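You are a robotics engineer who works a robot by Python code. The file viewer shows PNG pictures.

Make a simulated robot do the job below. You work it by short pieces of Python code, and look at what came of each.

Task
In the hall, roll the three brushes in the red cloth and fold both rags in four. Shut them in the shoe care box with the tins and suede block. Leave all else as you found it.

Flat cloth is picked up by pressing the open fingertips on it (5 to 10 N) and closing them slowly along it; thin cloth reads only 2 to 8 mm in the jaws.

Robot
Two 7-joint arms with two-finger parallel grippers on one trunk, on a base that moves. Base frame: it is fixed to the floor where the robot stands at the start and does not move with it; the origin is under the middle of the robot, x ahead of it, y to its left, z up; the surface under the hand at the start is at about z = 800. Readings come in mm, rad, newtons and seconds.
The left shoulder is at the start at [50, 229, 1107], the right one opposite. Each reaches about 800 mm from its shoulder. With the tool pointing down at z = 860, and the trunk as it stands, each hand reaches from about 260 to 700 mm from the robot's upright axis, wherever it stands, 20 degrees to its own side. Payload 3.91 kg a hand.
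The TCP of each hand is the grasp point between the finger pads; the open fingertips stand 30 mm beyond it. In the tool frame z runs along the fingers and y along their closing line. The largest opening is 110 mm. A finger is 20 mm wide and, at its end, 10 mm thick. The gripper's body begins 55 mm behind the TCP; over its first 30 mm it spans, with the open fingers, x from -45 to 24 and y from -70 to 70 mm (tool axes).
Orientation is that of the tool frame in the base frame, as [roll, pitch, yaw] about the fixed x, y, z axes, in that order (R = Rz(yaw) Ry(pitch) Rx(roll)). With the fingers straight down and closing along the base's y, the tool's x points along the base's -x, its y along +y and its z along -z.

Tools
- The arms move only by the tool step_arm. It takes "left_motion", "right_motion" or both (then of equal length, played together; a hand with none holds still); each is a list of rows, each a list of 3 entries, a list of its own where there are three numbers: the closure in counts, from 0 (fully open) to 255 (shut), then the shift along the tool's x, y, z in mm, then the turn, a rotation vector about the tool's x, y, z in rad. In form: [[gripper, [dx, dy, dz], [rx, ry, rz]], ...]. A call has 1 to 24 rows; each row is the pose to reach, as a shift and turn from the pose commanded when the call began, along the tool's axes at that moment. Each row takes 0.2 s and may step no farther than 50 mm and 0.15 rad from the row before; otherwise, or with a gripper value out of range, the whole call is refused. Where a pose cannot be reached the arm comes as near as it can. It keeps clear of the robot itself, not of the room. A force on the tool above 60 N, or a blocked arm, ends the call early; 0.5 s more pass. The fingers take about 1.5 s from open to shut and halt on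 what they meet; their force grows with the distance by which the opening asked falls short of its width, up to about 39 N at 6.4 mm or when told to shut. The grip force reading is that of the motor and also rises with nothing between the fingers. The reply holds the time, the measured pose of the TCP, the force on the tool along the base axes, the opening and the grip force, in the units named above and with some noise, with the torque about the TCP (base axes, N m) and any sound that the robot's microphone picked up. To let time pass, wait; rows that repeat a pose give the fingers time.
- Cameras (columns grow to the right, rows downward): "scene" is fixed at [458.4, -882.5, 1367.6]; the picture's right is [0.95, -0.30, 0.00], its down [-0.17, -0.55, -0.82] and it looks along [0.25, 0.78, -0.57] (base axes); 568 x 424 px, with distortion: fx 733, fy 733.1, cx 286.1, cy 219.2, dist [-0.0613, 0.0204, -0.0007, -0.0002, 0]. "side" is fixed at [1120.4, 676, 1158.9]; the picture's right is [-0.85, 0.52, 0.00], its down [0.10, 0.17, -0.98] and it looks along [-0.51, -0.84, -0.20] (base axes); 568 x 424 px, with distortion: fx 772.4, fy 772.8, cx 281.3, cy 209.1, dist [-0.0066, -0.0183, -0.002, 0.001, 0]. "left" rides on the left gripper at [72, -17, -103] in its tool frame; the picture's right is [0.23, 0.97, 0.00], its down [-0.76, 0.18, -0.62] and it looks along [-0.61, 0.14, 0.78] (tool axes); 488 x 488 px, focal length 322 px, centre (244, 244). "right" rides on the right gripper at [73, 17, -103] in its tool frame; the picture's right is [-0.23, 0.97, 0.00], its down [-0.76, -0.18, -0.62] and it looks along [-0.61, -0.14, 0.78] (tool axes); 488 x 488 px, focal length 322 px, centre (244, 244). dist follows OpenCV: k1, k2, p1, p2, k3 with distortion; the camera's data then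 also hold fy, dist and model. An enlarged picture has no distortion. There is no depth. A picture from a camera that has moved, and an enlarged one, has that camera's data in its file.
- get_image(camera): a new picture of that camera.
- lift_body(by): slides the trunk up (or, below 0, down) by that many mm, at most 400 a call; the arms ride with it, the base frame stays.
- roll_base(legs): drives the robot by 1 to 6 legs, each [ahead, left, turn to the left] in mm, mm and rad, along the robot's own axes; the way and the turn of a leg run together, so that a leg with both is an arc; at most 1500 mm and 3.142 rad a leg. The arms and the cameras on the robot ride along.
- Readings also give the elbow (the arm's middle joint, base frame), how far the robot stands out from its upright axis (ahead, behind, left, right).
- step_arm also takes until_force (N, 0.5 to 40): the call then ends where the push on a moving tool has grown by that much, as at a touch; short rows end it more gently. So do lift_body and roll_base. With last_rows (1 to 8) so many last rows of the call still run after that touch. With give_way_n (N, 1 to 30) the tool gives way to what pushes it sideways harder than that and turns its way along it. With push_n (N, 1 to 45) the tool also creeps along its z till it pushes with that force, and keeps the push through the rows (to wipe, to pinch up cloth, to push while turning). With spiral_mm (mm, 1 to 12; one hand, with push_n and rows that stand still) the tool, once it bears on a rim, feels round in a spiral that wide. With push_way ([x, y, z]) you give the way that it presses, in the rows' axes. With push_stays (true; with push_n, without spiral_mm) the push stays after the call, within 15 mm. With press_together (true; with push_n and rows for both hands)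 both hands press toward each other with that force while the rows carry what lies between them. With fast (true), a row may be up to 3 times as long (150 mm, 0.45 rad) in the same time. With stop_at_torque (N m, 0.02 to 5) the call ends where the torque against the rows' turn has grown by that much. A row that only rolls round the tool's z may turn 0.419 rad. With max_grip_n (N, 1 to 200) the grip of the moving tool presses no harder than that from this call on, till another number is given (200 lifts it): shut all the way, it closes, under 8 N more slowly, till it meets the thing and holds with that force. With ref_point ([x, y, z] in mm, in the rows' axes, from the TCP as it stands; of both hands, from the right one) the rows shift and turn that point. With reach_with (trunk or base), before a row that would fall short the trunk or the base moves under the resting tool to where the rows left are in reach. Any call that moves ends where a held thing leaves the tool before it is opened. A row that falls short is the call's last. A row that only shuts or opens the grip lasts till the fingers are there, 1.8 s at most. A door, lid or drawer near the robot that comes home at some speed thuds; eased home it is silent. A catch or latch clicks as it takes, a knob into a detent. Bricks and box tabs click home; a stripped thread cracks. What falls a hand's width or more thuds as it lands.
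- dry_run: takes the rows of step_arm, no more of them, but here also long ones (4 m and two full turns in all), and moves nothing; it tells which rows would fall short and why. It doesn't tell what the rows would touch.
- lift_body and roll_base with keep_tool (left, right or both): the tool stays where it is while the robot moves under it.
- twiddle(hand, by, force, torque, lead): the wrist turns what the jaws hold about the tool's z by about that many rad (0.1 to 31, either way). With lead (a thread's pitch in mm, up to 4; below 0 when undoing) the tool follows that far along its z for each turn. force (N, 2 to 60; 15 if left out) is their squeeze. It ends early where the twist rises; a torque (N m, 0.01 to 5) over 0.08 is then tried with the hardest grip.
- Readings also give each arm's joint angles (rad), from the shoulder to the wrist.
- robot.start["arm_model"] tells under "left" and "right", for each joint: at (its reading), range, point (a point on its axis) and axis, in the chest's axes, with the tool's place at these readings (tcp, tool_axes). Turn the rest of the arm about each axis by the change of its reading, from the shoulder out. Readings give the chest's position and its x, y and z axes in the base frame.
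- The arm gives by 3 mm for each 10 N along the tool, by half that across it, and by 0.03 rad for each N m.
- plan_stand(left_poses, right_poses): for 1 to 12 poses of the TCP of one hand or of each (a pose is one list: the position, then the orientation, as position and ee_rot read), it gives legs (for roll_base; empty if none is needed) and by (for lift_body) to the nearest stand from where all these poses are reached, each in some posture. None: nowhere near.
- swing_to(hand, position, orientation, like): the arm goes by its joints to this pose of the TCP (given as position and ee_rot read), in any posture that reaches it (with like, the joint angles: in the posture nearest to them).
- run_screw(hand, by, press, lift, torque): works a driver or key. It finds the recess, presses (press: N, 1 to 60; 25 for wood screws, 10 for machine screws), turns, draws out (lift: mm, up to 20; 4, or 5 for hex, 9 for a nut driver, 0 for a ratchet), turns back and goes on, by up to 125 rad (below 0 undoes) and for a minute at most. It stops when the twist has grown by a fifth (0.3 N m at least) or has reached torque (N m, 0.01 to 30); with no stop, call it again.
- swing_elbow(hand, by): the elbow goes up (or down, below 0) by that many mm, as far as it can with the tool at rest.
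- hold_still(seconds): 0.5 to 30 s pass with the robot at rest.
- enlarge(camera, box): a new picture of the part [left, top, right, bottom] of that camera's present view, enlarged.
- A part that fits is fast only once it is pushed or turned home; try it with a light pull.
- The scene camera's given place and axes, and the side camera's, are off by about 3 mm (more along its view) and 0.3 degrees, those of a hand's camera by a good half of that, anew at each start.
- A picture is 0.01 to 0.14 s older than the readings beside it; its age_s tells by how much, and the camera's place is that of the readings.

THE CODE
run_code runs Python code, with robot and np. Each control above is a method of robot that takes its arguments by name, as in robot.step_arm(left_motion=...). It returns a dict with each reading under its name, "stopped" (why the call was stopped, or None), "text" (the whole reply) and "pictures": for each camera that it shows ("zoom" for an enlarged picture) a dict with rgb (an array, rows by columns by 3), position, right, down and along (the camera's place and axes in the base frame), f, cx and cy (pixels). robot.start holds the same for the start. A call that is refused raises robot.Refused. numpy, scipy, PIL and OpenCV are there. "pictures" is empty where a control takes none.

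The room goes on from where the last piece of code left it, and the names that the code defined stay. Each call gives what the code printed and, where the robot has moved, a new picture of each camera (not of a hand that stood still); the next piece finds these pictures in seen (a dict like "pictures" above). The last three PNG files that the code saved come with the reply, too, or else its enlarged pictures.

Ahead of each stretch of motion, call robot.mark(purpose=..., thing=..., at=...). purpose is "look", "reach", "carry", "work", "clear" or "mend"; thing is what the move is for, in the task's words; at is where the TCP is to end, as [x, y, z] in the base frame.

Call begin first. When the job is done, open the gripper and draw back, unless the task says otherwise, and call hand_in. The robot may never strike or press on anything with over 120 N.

Request:
begin()

```text
The code runs in /workdir/runs/start0.
time_s: 0.0
left_position: [417.5, -26.8, 1030.5]
left_ee_rot: [3.138, 0.007, 3.14]
left_force: [0.0, 0.0, 0.0]
left_wrist_torque: [0.0, 0.0, 0.0]
left_grip_width: 109.9
left_finger_force: 0.1
left_joint angles: [1.77, 0.169, -1.449, 1.562, -1.382, 1.728, -1.724]
left_elbow: [352.0, 262.0, 1170.1]
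right_position: [352.7, -421.1, 1028.3]
right_ee_rot: [3.142, 0.007, 3.14]
right_force: [0.0, 0.0, 0.0]
right_wrist_torque: [0.0, 0.0, 0.0]
right_grip_width: 109.9
right_finger_force: 0.0
right_joint angles: [0.037, 2.112, -0.044, 1.955, 2.075, -1.37, 0.314]
right_elbow: [63.8, -495.0, 1267.0]
trunk travel left (down, up): [-327.0, 176.0]
robot x, y, heading: [-0.7, 1.8, 0.003]
stands out: [460.0, 300.0, 320.0, 570.0]
chest position: [0.0, 0.1, 1107.0]
chest axes: [[1.0, 0.0, 0.0], [0.0, 1.0, 0.0], [0.0, 0.0, 1.0]]
at 0 s; pictures: scene, right, left, side
```

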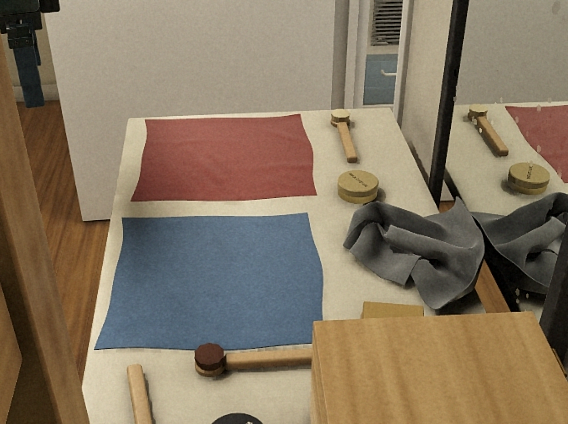

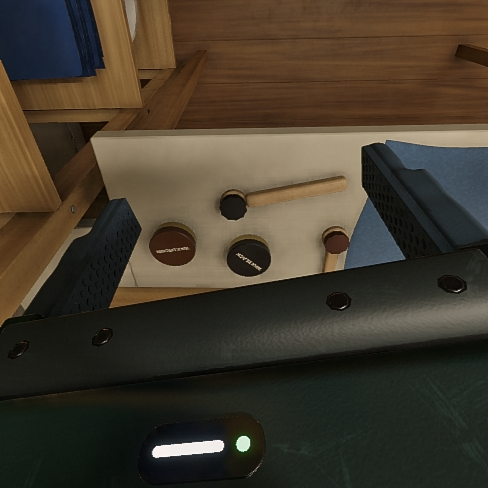

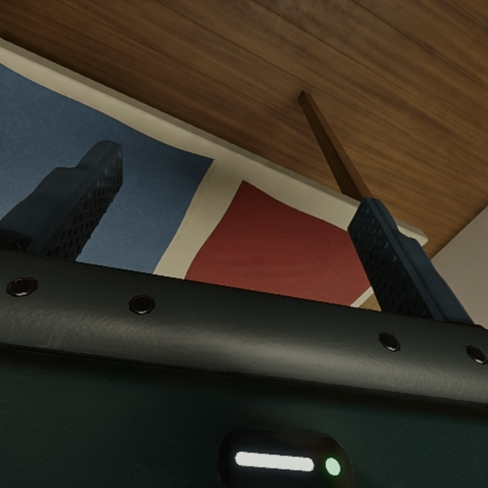

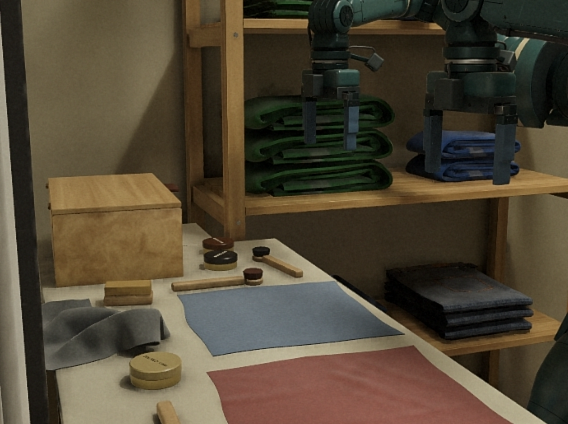

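```python
import numpy as np, cv2, os
from PIL import Image
print(robot.start.keys())
for k,v in robot.start['pictures'].items():
    print(k,{a:(b if a!='rgb' else b.shape) for a,b in v.items()})
print(robot.start['arm_model'])
print(robot.start['text'])
def save(name,rgb,s=1):
    im=Image.fromarray(rgb)
    if s!=1: im=im.resize((int(im.width*s),int(im.height*s)),Image.LANCZOS)
    im.save(name)
save('scene0.png',robot.start['pictures']['scene']['rgb'],2.5)
save('side0.png',robot.start['pictures']['side']['rgb'],2.5)
save('right0.png',robot.start['pictures']['right']['rgb'],2.5)
```

```text
dict_keys(['stopped', 'text', 'time_s', 'left_position', 'left_ee_rot', 'left_force', 'left_wrist_torque', 'left_grip_width', 'left_finger_force', 'left_joint angles', 'left_elbow', 'right_position', 'right_ee_rot', 'right_force', 'right_wrist_torque', 'right_grip_width', 'right_finger_force', 'right_joint angles', 'right_elbow', 'trunk travel left (down, up)', 'robot x, y, heading', 'stands out', 'chest position', 'chest axes', 'pictures', 'arm_model'])
scene {'position': array([ 458.4, -882.5, 1367.6]), 'right': array([ 0.9527, -0.3041,  0.    ]), 'down': array([-0.1746, -0.547 , -0.8187]), 'along': array([ 0.2489,  0.7799, -0.5742]), 'f': 733.0, 'cx': 286.1, 'cy': 219.2, 'fy': 733.1, 'dist': array([-0.0613,  0.0204, -0.0007, -0.0002,  0.    ]), 'model': 'radial', 'age_s': 0.074, 'rgb': (424, 568, 3)}
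right {'position': array([ 279.1, -403.4, 1129.9]), 'right': array([0.2289, 0.9735, 0.0017]), 'down': array([ 0.7564, -0.179 ,  0.6291]), 'along': array([ 0.6127, -0.1427, -0.7773]), 'f': 321.8, 'cx': 244.0, 'cy': 244.0, 'age_s': 0.017, 'rgb': (488, 488, 3)}
left {'position': array([ 343.4,  -43.9, 1133.5]), 'right': array([-0.2247,  0.9744,  0.0029]), 'down': array([0.7577, 0.1729, 0.6292]), 'along': array([ 0.6126,  0.1436, -0.7772]), 'f': 321.8, 'cx': 244.0, 'cy': 244.0, 'age_s': 0.046, 'rgb': (488, 488, 3)}
side {'position': array([1120.4,  676. , 1158.9]), 'right': array([-0.8526,  0.5226,  0.    ]), 'down': array([ 0.1029,  0.1678, -0.9804]), 'along': array([-0.5123, -0.8359, -0.1969]), 'f': 772.4, 'cx': 281.3, 'cy': 209.1, 'fy': 772.8, 'dist': array([-0.0066, -0.0183, -0.002 ,  0.001 ,  0.    ]), 'model': 'radial', 'age_s': 0.039, 'rgb': (424, 568, 3)}
{'left': {'at': [1.76907, 0.16982, -1.44862, 1.56224, -1.3816, 1.7284, -1.72491], 'range': [[-1.15192, 2.96706], [-0.40143, 2.56563], [-2.56563, 2.56563], [0.03491, 2.51327], [-2.86234, 2.86234], [-2.00713, 2.00713], [-3.00197, 3.00197]], 'point': [[50.0, 164.6, 0.0], [50.0, 229.0, 0.0], [139.9, 244.7, 18.1], [352.4, 261.8, 63.2], [385.9, 171.6, 81.9], [416.3, -27.6, 113.4], [416.6, -27.4, 58.4]], 'axis': [[0.0, -1.0, 0.0], [-0.197, 0.0, 0.9804], [-0.9663, -0.1691, -0.1941], [0.2157, -0.1202, -0.969], [-0.1487, 0.9768, -0.1542], [0.9884, 0.1516, 0.0071], [-0.0066, -0.0037, 1.0]], 'slides': [False, False, False, False, False, False, False], 'tcp': [417.5, -26.9, -76.6], 'tool_axes': [[-1.0, 0.002, -0.0066], [0.002, 1.0, 0.0038], [0.0066, 0.0037, -1.0]]}, 'right': {'at': [0.03752, 2.11167, -0.04294, 1.95512, 2.07555, -1.37043, 0.31346], 'range': [[-1.15192, 2.96706], [-0.40143, 2.56563], [-2.56563, 2.56563], [0.03491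, 2.51327], [-2.86234, 2.86234], [-2.00713, 2.00713], [-3.00197, 3.00197]], 'point': [[50.0, -164.6, 0.0], [50.0, -229.0, 0.0], [48.2, -308.7, 47.8], [64.0, -495.2, 159.5], [160.8, -482.4, 150.6], [351.4, -421.0, 111.4], [351.8, -421.0, 56.4]], 'axis': [[0.0, -1.0, 0.0], [-0.9993, 0.0, -0.0375], [-0.0193, -0.8573, 0.5145], [0.0108, 0.5144, 0.8575], [0.934, 0.301, -0.1923], [0.3073, -0.9516, 0.003], [0.0075, -0.0008, -1.0]], 'slides': [False, False, False, False, False, False, False], 'tcp': [352.8, -421.1, -78.6], 'tool_axes': [[-1.0, 0.0011, -0.0075], [0.0011, 1.0, -0.0008], [0.0075, -0.0008, -1.0]]}}
time_s: 0.0
left_position: [417.5, -26.8, 1030.5]
left_ee_rot: [3.138, 0.007, 3.14]
left_force: [0.0, 0.0, 0.0]
left_wrist_torque: [0.0, 0.0, 0.0]
left_grip_width: 109.9
left_finger_force: 0.1
left_joint angles: [1.77, 0.169, -1.449, 1.562, -1.382, 1.728, -1.724]
left_elbow: [352.0, 262.0, 1170.1]
right_position: [352.7, -421.1, 1028.3]
right_ee_rot: [3.142, 0.007, 3.14]
right_force: [0.0, 0.0, 0.0]
right_wrist_torque: [0.0, 0.0, 0.0]
right_grip_width: 109.9
right_finger_force: 0.0
right_joint angles: [0.037, 2.112, -0.044, 1.955, 2.075, -1.37, 0.314]
right_elbow: [63.8, -495.0, 1267.0]
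trunk travel left (down, up): [-327.0, 176.0]
robot x, y, heading: [-0.7, 1.8, 0.003]
stands out: [460.0, 300.0, 320.0, 570.0]
chest position: [0.0, 0.1, 1107.0]
chest axes: [[1.0, 0.0, 0.0], [0.0, 1.0, 0.0], [0.0, 0.0, 1.0]]
at 0 s; pictures: scene0.png, side0.png, right0.png
```

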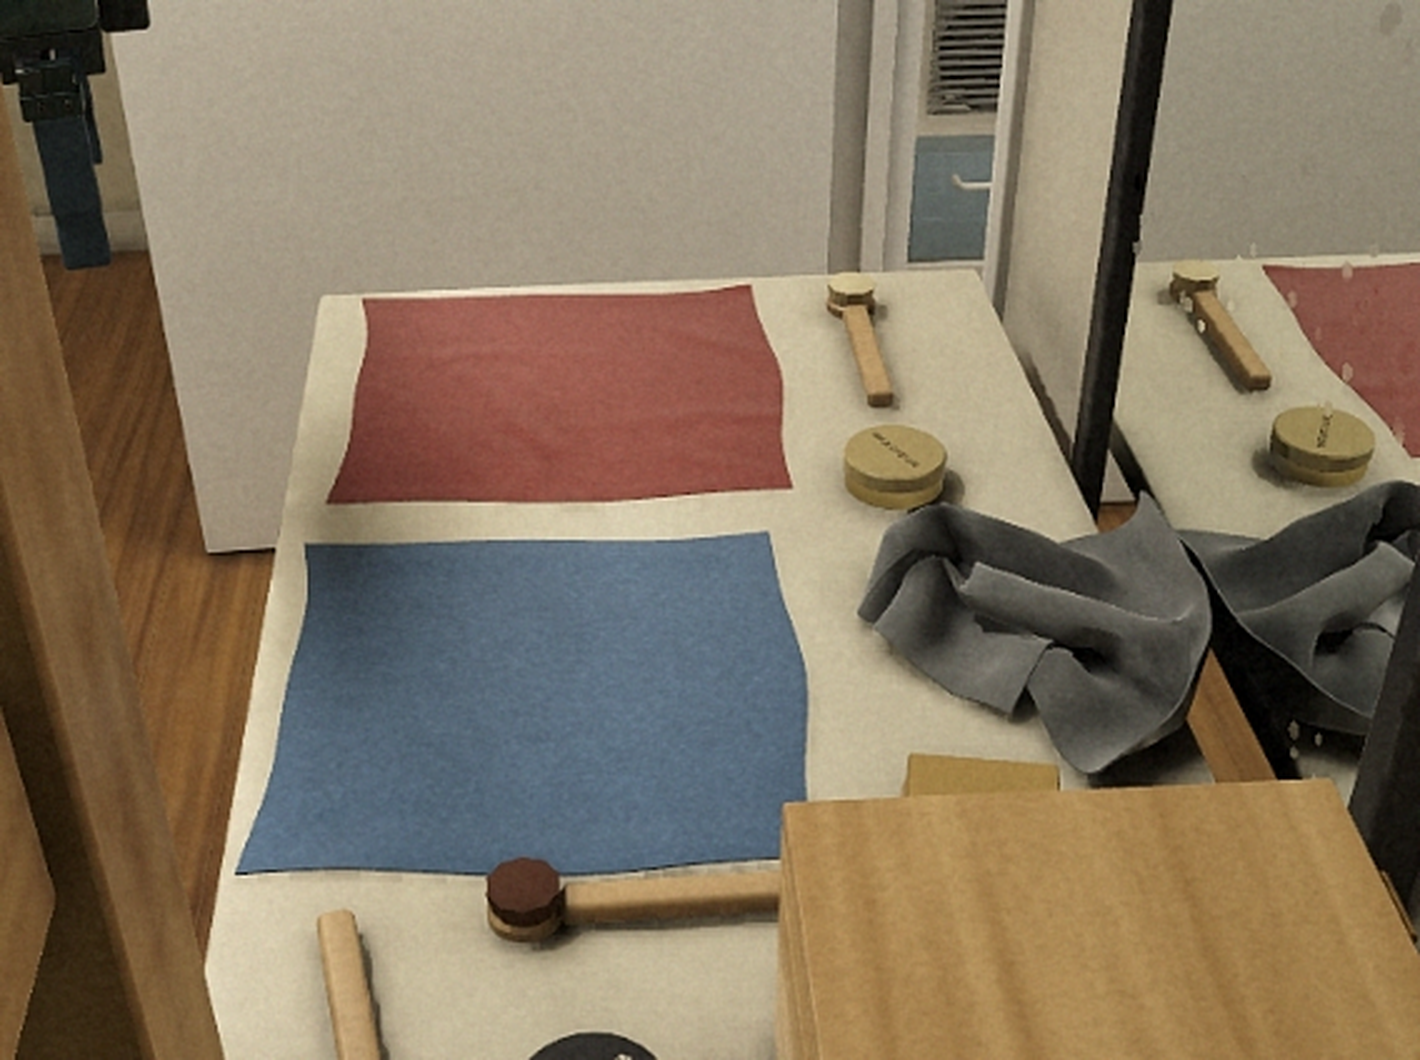

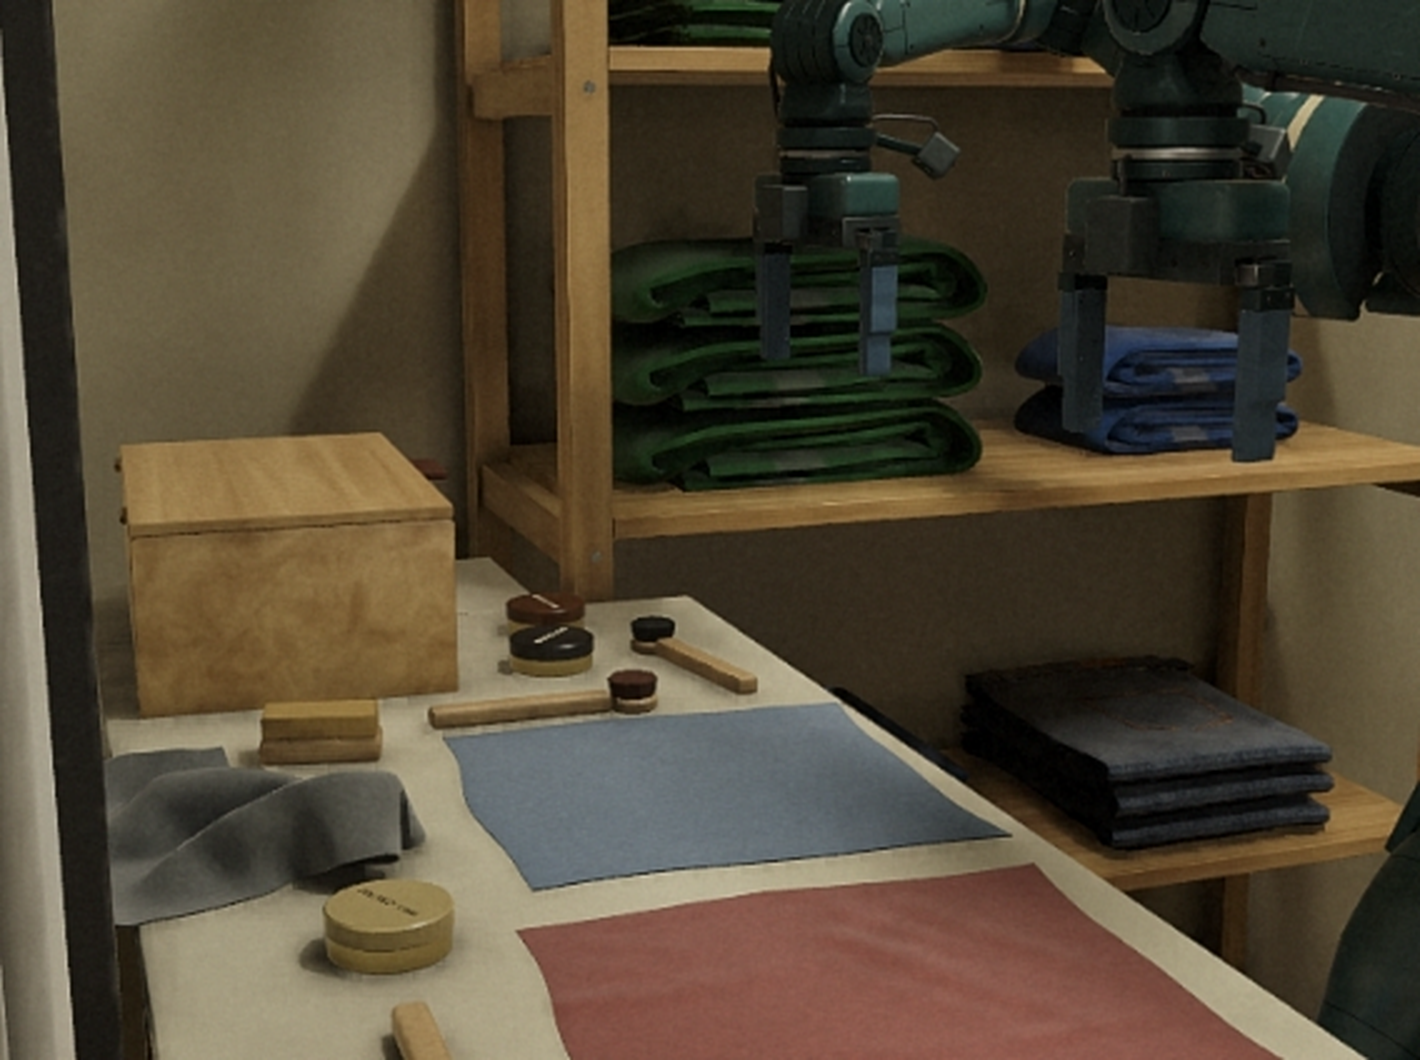

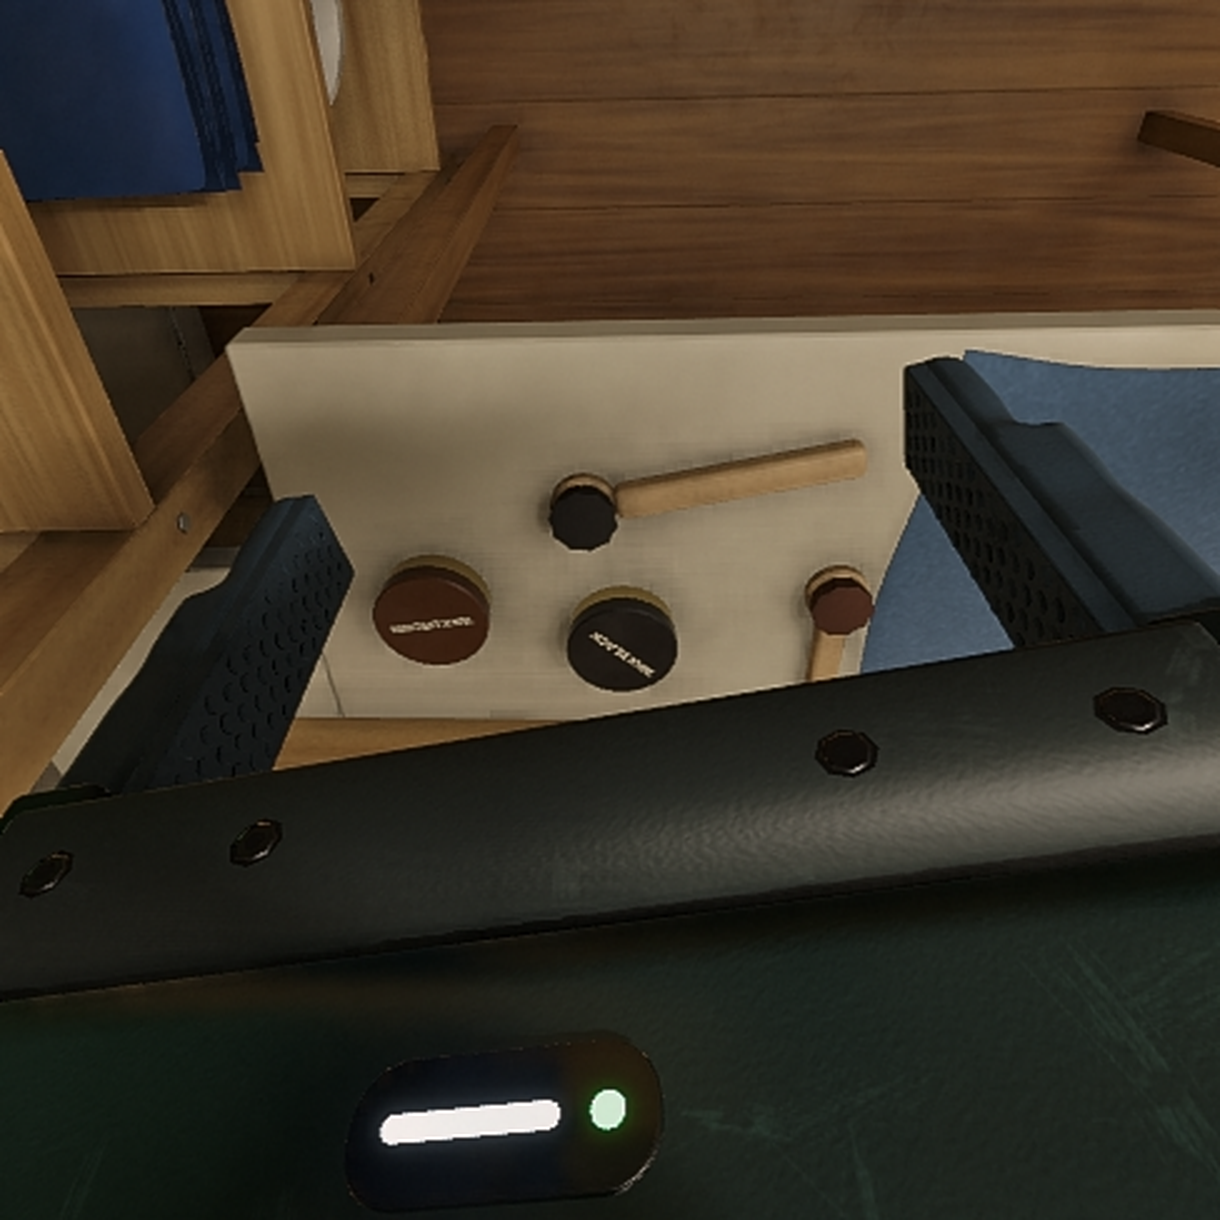

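```python
from PIL import ImageDraw
def proj(c,P):
    P=np.asarray(P,float); d=P-c['position']
    x=d@c['right']; y=d@c['down']; z=d@c['along']
    x=x/z; y=y/z
    if 'dist' in c and c['dist'] is not None:
        k1,k2,p1,p2,k3=c['dist']; r2=x*x+y*y
        rad=1+k1*r2+k2*r2*r2+k3*r2**3
        x,y=x*rad+2*p1*x*y+p2*(r2+2*x*x), y*rad+p1*(r2+2*y*y)+2*p2*x*y
    return np.stack([c['cx']+c['f']*x, c['cy']+c.get('fy',c['f'])*y],-1)
def ray(c,uv):
    x=(uv[0]-c['cx'])/c['f']; y=(uv[1]-c['cy'])/c.get('fy',c['f'])
    if 'dist' in c and c['dist'] is not None:
        k1,k2,p1,p2,k3=c['dist']; x0,y0=x,y
        for _ in range(20):
            r2=x*x+y*y; rad=1+k1*r2+k2*r2*r2+k3*r2**3
            x=(x0-(2*p1*x*y+p2*(r2+2*x*x)))/rad; y=(y0-(p1*(r2+2*y*y)+2*p2*x*y))/rad
    d=c['along']+x*c['right']+y*c['down']
    return d/np.linalg.norm(d)
def onz(c,uv,z=800):
    d=ray(c,uv); t=(z-c['position'][2])/d[2]; return c['position']+t*d
def tri(*obs):
    A=np.zeros((3,3)); b=np.zeros(3)
    for c,uv in obs:
        d=ray(c,uv); M=np.eye(3)-np.outer(d,d); A+=M; b+=M@c['position']
    P=np.linalg.solve(A,b)
    err=[np.linalg.norm(np.cross(P-c['position'],ray(c,uv))) for c,uv in obs]
    return P.round(1),np.round(err,1)
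def ortho(c,z=800,xr=(300,900),yr=(-700,400),s=1.3,grid=50,name=None):
    # picture: up=+x, left=+y
    W=int((yr[1]-yr[0])*s); H=int((xr[1]-xr[0])*s)
    u,v=np.meshgrid(np.arange(W),np.arange(H))
    P=np.stack([xr[1]-v/s, yr[1]-u/s, np.full(u.shape,z,float)],-1)
    uv=proj(c,P).astype(np.float32)
    dz=(P-c['position'])@c['along']
    uv[dz<=1]=-100
    if 'dist' in c:
        d=P-c['position']; bad=((d@c['right'])**2+(d@c['down'])**2)/dz**2>0.6; uv[bad]=-100
    img=cv2.remap(c['rgb'],uv[...,0],uv[...,1],cv2.INTER_CUBIC)
    im=Image.fromarray(img); dr=ImageDraw.Draw(im,'RGBA')
    if grid:
        for x in range(int(np.ceil(xr[0]/grid)*grid),int(xr[1])+1,grid):
            vv=(xr[1]-x)*s; dr.line([(0,vv),(W,vv)],fill=(0,255,255,70)); dr.text((2,vv+1),str(x),fill=(255,255,0,255))
        for y in range(int(np.ceil(yr[0]/grid)*grid),int(yr[1])+1,grid):
            uu=(yr[1]-y)*s; dr.line([(uu,0),(uu,H)],fill=(0,255,255,70)); dr.text((uu+2,2),str(y),fill=(255,255,0,255))
    if name: im.save(name)
    return im
S0=robot.start['pictures']
sc,sd,r0,l0=S0['scene'],S0['side'],S0['right'],S0['left']
k=2.5
def q(u,v): return ((u+.5)/k-.5,(v+.5)/k-.5)
print('blue near-left', tri((sc,q(305,545)),(sd,q(1012,836)),(l0,(213.5,159))))
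print('blue near-right', tri((sc,q(236,874)),(sd,q(838,703)),(r0,q(966,351))))
print('blue far-left', tri((sc,q(769,532)),(sd,q(533,889))))
print('red near-right', tri((sc,q(328,503)),(sd,q(1033,864)),(l0,(243,180))))
print('red far-right', tri((sc,q(792,487)),(sd,q(517,931))))
print('box top corner near-left', tri((sc,q(782,803)),(sd,q(454,510))))
print('box top corner far-left', tri((sc,q(1331,779)),(sd,q(131,527))))
print('brown head', tri((sc,q(524,880)),(sd,q(633,675)),(r0,q(841,607))))
print('black head', tri((sd,q(653,621)),(r0,q(583,517))))
print('tin tan', tri((sc,q(895,452)),(sd,q(389,905))))
print('tin black', tri((sd,q(551,636)),(r0,q(622,647))))
print('tin brown', tri((sd,q(545,603)),(r0,q(430,620))))
ortho(sc,name='o1.png'); ortho(sd,name='o2.png'); ortho(r0,name='o3.png')
```

```text
blue near-left (array([493.6, -43.5, 804.5]), array([2.1, 1.4, 1.8]))
blue near-right (array([ 432.4, -287.9,  805.7]), array([0.1, 2.4, 2.4]))
blue far-left (array([ 734.4, -111.4,  804.6]), array([0.2, 0.2]))
red near-right (array([510.9,  -7. , 805.1]), array([2.1, 1.4, 1.8]))
red far-right (array([762. , -72. , 803.8]), array([0., 0.]))
box top corner near-left (array([ 625.1, -436.9,  925.1]), array([0.1, 0.1]))
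box top corner far-left (array([ 816.7, -486.2,  925.5]), array([0.3, 0.3]))
brown head (array([ 544.9, -349.1,  825.2]), array([1.7, 0.3, 1.8]))
black head (array([ 465.1, -459.7,  825.5]), array([1.1, 1.1]))
tin tan (array([818.2, -84.9, 823.9]), array([0.1, 0.1]))
tin black (array([ 544.9, -459.9,  825.3]), array([1.3, 1.3]))
tin brown (array([ 505.3, -547.7,  825.3]), array([0.8, 0.8]))
at 0 s; pictures: o1.png, o2.png, o3.png
```

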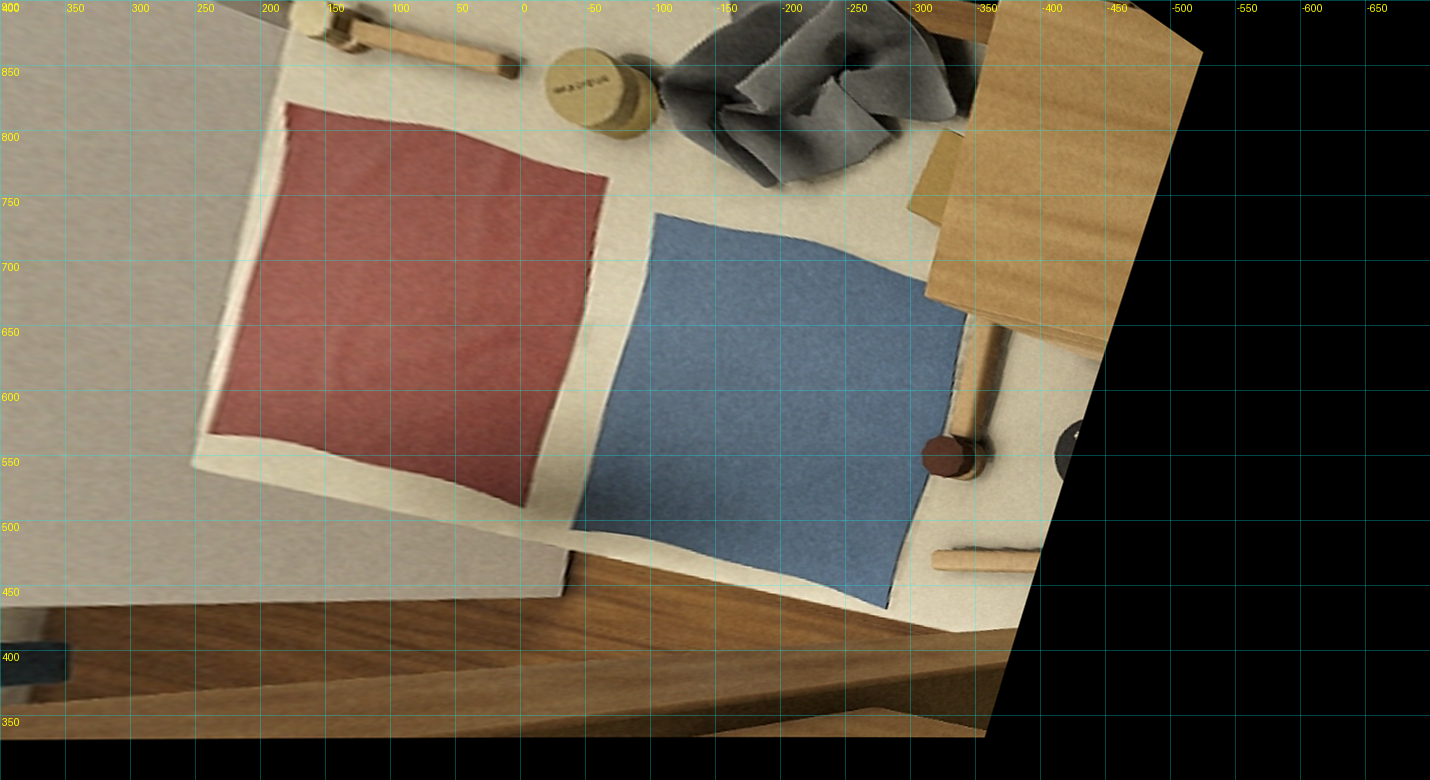

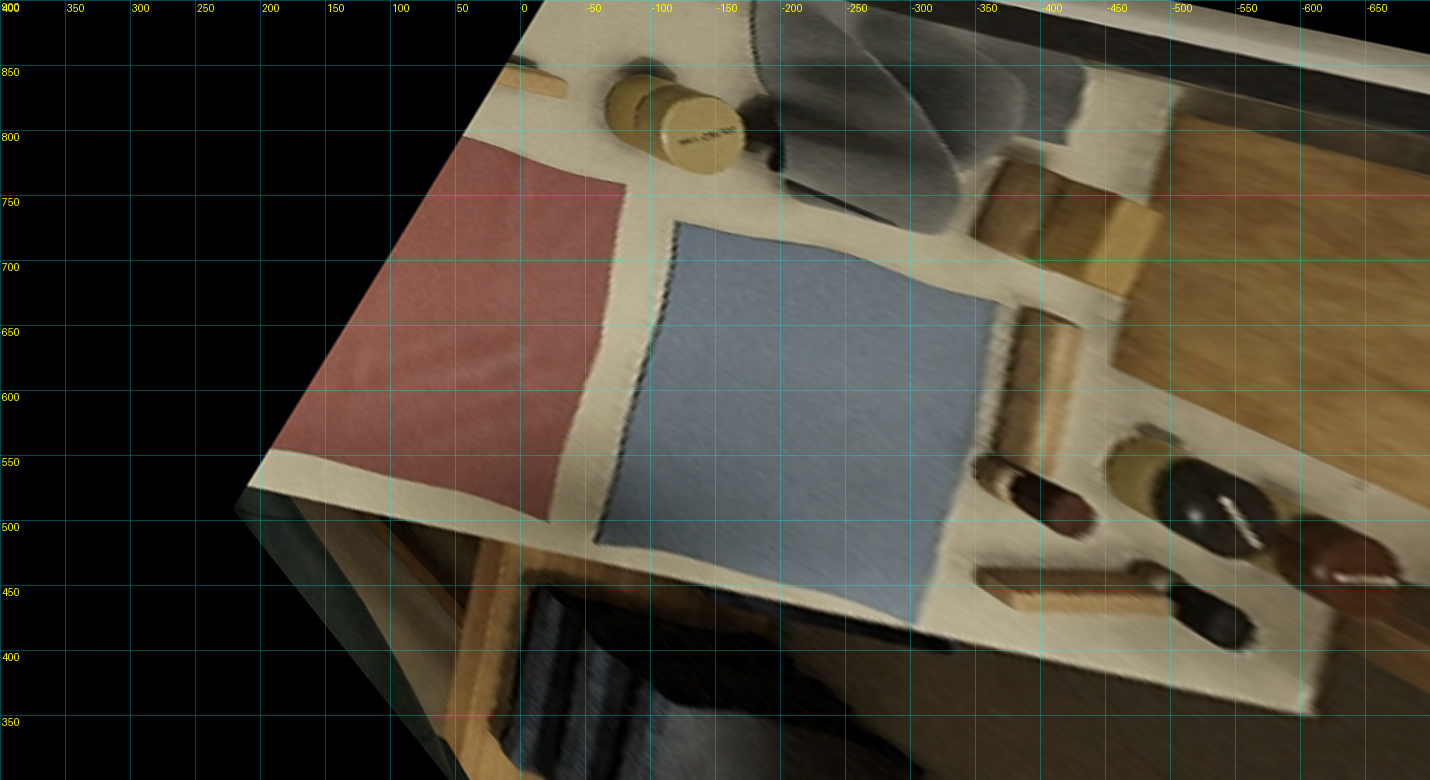

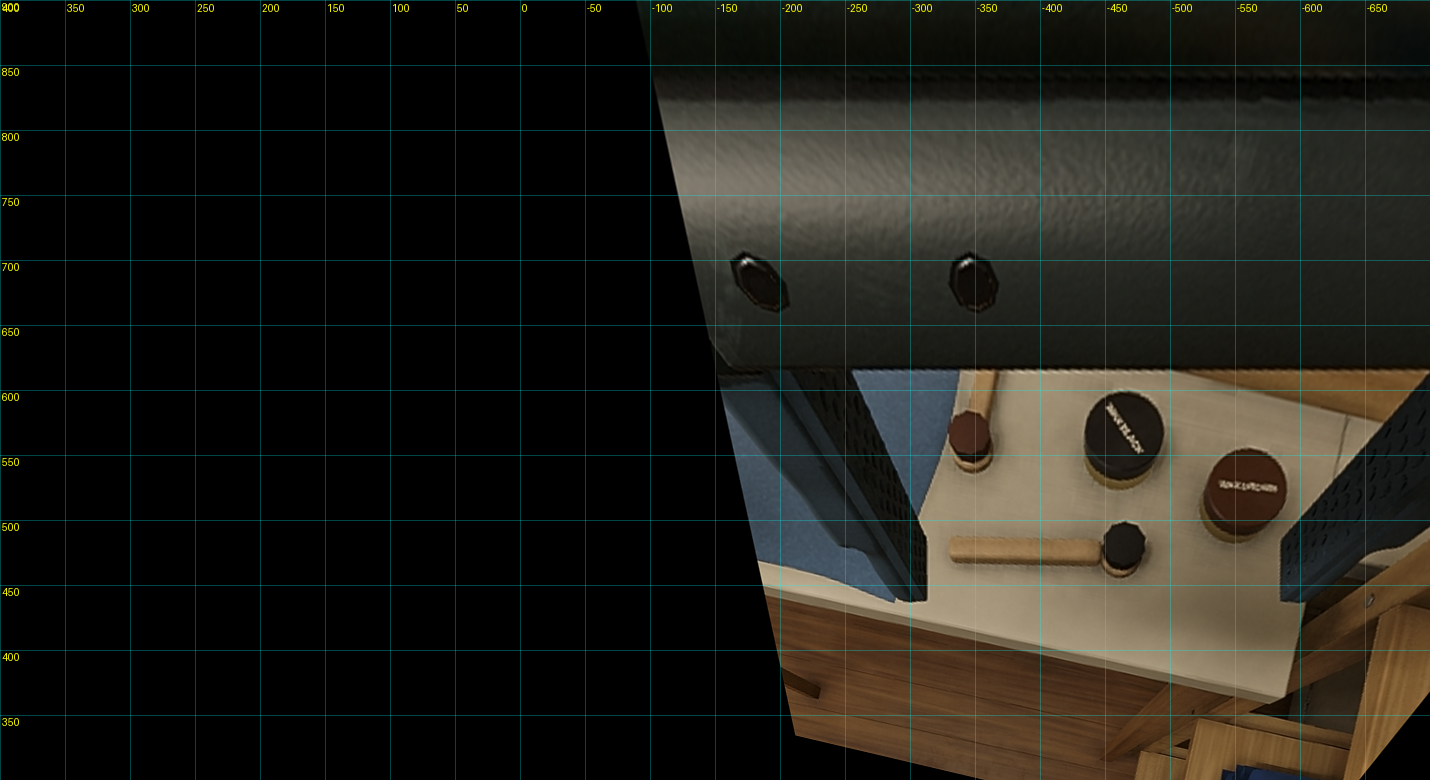

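```python
z1=robot.enlarge(camera='side',box=[30,150,230,300])['pictures']['zoom']
z2=robot.enlarge(camera='scene',box=[330,180,510,330])['pictures']['zoom']
z3=robot.enlarge(camera='side',box=[20,270,220,420])['pictures']['zoom']
print(z1['rgb'].shape,z2['rgb'].shape)
save('z1.png',z1['rgb'],2);save('z2.png',z2['rgb'],2);save('z3.png',z3['rgb'],2)
```

```text
(421, 568, 3) (421, 568, 3)
at 0 s; pictures: z1.png, z2.png, z3.png
```

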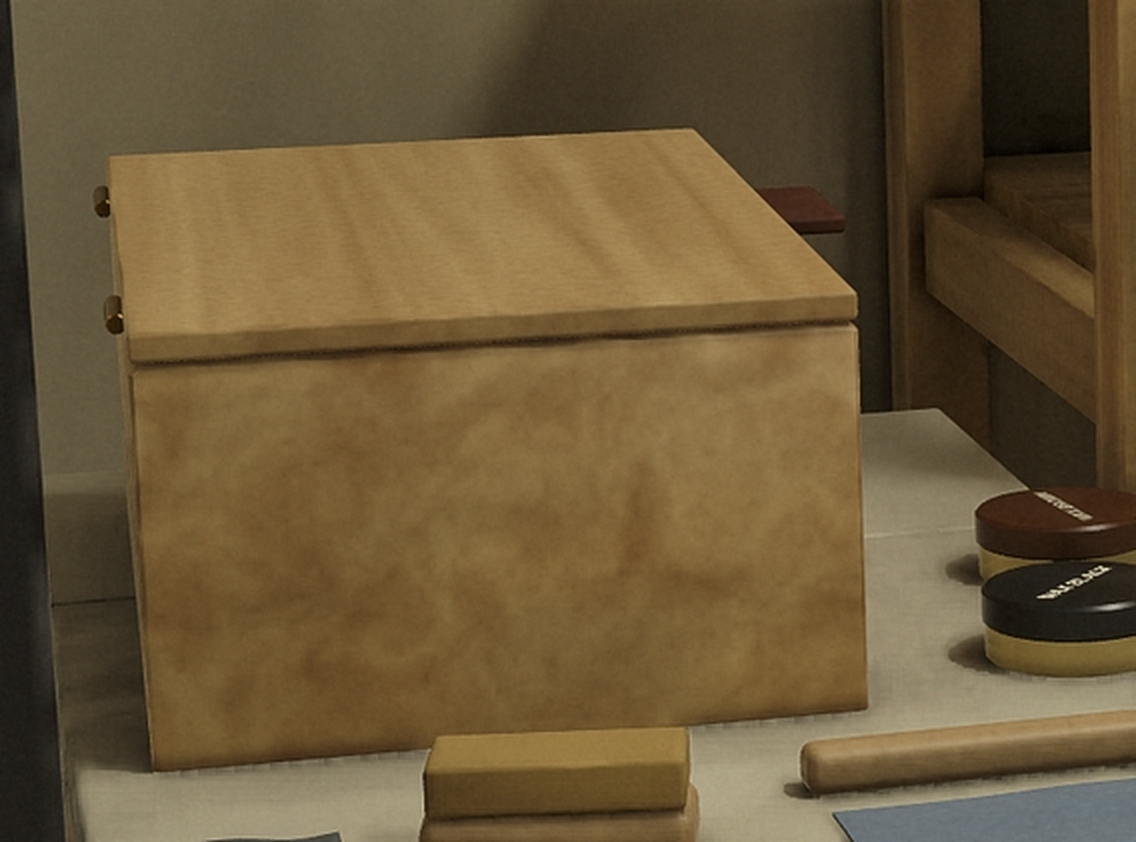

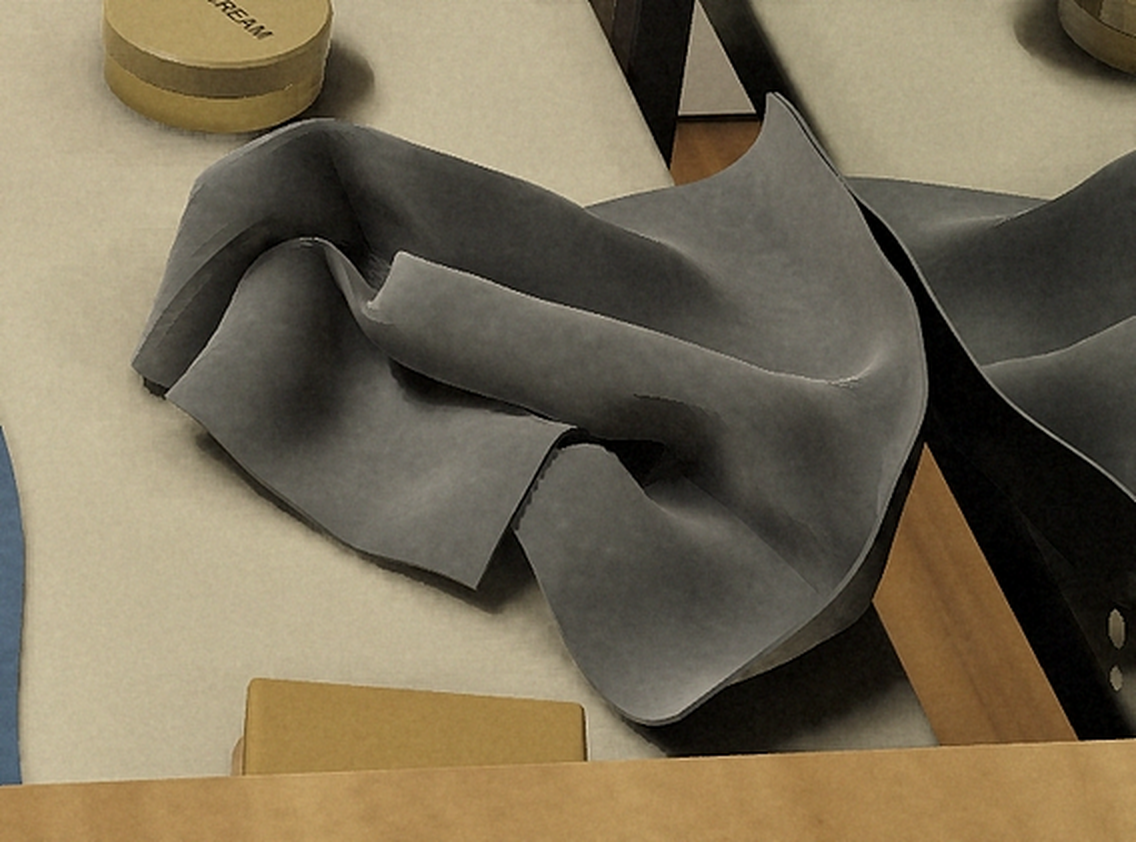

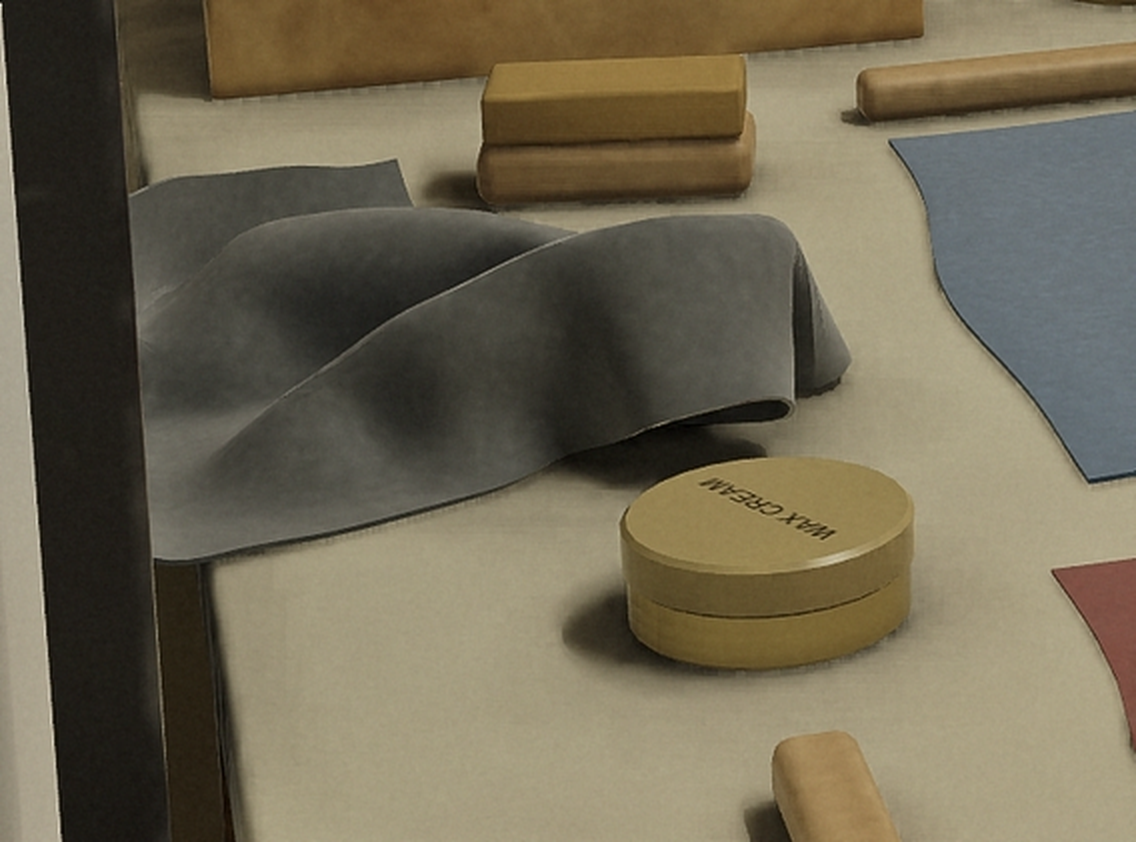

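```python
def h(u,v): return ((u+.5)/2-.5,(v+.5)/2-.5)
ZT=803.
e1=onz(r0,q(228,346),ZT); e2=onz(sc,q(321,295),ZT); e3=onz(sc,q(978,270),ZT); e4=onz(sd,q(689,597),ZT)
print('table corners',e1,e2,e3,e4, tri((r0,q(228,346)),(sd,q(689,597))))
TH=-np.arctan2(e2[0]-e1[0],e2[1]-e1[1]); print(np.degrees(TH))
TH=np.radians(-12.0)
U=np.array([np.cos(TH),np.sin(TH),0]); V=np.array([-np.sin(TH),np.cos(TH),0]); Z=np.array([0,0,1.])
RT=np.stack([U,V,Z],1)
def T(P): return (np.asarray(P,float)@RT).round(1)   # base->table
def B(p): return RT@np.asarray(p,float)
print('table', T(e1),T(e2),T(e3),T(e4))
for n,uv in dict(fl=(857,292),bl=(131,337),br=(108,156),fr=(693,128)).items(): print('lid',n,onz(z1,h(*uv),925.3).round(1),T(onz(z1,h(*uv),925.3)))
for n,uv in dict(fl=(868,708),bl=(154,770)).items(): print('bottom',n,onz(z1,h(*uv),ZT).round(1),T(onz(z1,h(*uv),ZT)))
for zz in (925,922,919):
  for n,uv in dict(t1=(845,219),t2=(812,187),t3=(800,223)).items(): print('tab',zz,n,onz(z1,h(*uv),zz).round(1),T(onz(z1,h(*uv),zz)))
print('ext',T(onz(z1,h(937,408),ZT)))
print('block',tri((z2,h(252,679)),(z3,h(743,70))),tri((z2,h(584,705)),(z3,h(486,83))))
print('mirror corner rag',T(onz(z2,h(772,94),830)))
print('shelf post', [T(p) for p in [tri((r0,q(183,523)),(sd,q(597,556)))[0]]], tri((r0,q(183,523)),(sd,q(597,556))))
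def orthoT(c,z=ZT,ur=(420,980),vr=(-600,420),s=1.4,grid=50,name=None,pts=None):
    W=int((vr[1]-vr[0])*s); H=int((ur[1]-ur[0])*s)
    u,v=np.meshgrid(np.arange(W),np.arange(H))
    P=np.stack([ur[1]-v/s, vr[1]-u/s, np.full(u.shape,z,float)],-1)@RT.T
    uv=proj(c,P).astype(np.float32)
    dz=(P-c['position'])@c['along']
    uv[dz<=1]=-100
    if 'dist' in c:
        d=P-c['position']; bad=((d@c['right'])**2+(d@c['down'])**2)/dz**2>0.6; uv[bad]=-100
    img=cv2.remap(c['rgb'],uv[...,0],uv[...,1],cv2.INTER_CUBIC)
    im=Image.fromarray(img); dr=ImageDraw.Draw(im,'RGBA')
    if grid:
        for x in range(int(np.ceil(ur[0]/grid)*grid),int(ur[1])+1,grid):
            vv=(ur[1]-x)*s; dr.line([(0,vv),(W,vv)],fill=(0,255,255,70)); dr.text((2,vv+1),str(x),fill=(255,255,0,255))
        for y in range(int(np.ceil(vr[0]/grid)*grid),int(vr[1])+1,grid):
            uu=(vr[1]-y)*s; dr.line([(uu,0),(uu,H)],fill=(0,255,255,70)); dr.text((uu+2,2),str(y),fill=(255,255,0,255))
    if pts is not None:
        for p in pts:
            uu=(vr[1]-p[1])*s; vv=(ur[1]-p[0])*s; dr.ellipse([uu-3,vv-3,uu+3,vv+3],outline=(255,0,255,255))
    if name: im.save(name)
    return im
orthoT(sc,name='o1.png',ur=(420,1030)); orthoT(sd,name='o2.png',vr=(-750,350))
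```

```text
table corners [ 363.67644026 -584.89458723  803.        ] [540.61550863 247.60848893 803.        ] [976.11390525 147.3299156  803.        ] [ 357.93063514 -590.69602319  803.        ] (array([ 362.8, -583.3,  805.3]), array([0.4, 0.4]))
-11.999017335155646
table [ 477.3 -496.5  803. ] [477.3 354.6 803. ] [924.2 347.1 803. ] [ 472.9 -503.4  803. ]
lid fl [ 620.  -448.7  925.3] [ 699.8 -310.   925.3]
lid bl [ 815.4 -492.1  925.3] [ 899.9 -311.8  925.3]
lid br [ 736.3 -811.   925.3] [ 888.8 -640.2  925.3]
lid fr [ 540.9 -765.9  925.3] [ 688.3 -636.7  925.3]
bottom fl [ 622.2 -443.7  803. ] [ 700.8 -304.6  803. ]
bottom bl [ 816.4 -491.3  803. ] [ 900.7 -310.8  803. ]
tab 925 t1 [ 572.  -564.5  925. ] [ 676.8 -433.2  925. ]
tab 925 t2 [ 555.9 -626.6  925. ] [ 674.1 -497.3  925. ]
tab 925 t3 [ 587.  -565.1  925. ] [ 691.7 -430.7  925. ]
tab 922 t1 [ 564.9 -580.4  922. ] [ 673.3 -450.3  922. ]
tab 922 t2 [ 548.7 -643.3  922. ] [ 670.5 -515.2  922. ]
tab 922 t3 [ 580.2 -581.   922. ] [ 688.3 -447.7  922. ]
tab 919 t1 [ 557.9 -596.3  919. ] [ 669.7 -467.3  919. ]
tab 919 t2 [ 541.5 -660.   919. ] [ 666.9 -533.   919. ]
tab 919 t3 [ 573.3 -597.   919. ] [ 684.9 -464.7  919. ]
ext [ 587.7 -697.1  803. ]
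block (array([ 721.9, -335. ,  836.1]), array([0.4, 0.4])) (array([ 781.1, -360.9,  835.3]), array([0., 0.]))
mirror corner rag [940.9  24.3 830. ]
shelf post [array([ 541.6, -524.4,  836.6])] (array([ 420.7, -625.5,  836.6]), array([0.2, 0.2]))
at 0 s; pictures: o1.png, o2.png
```

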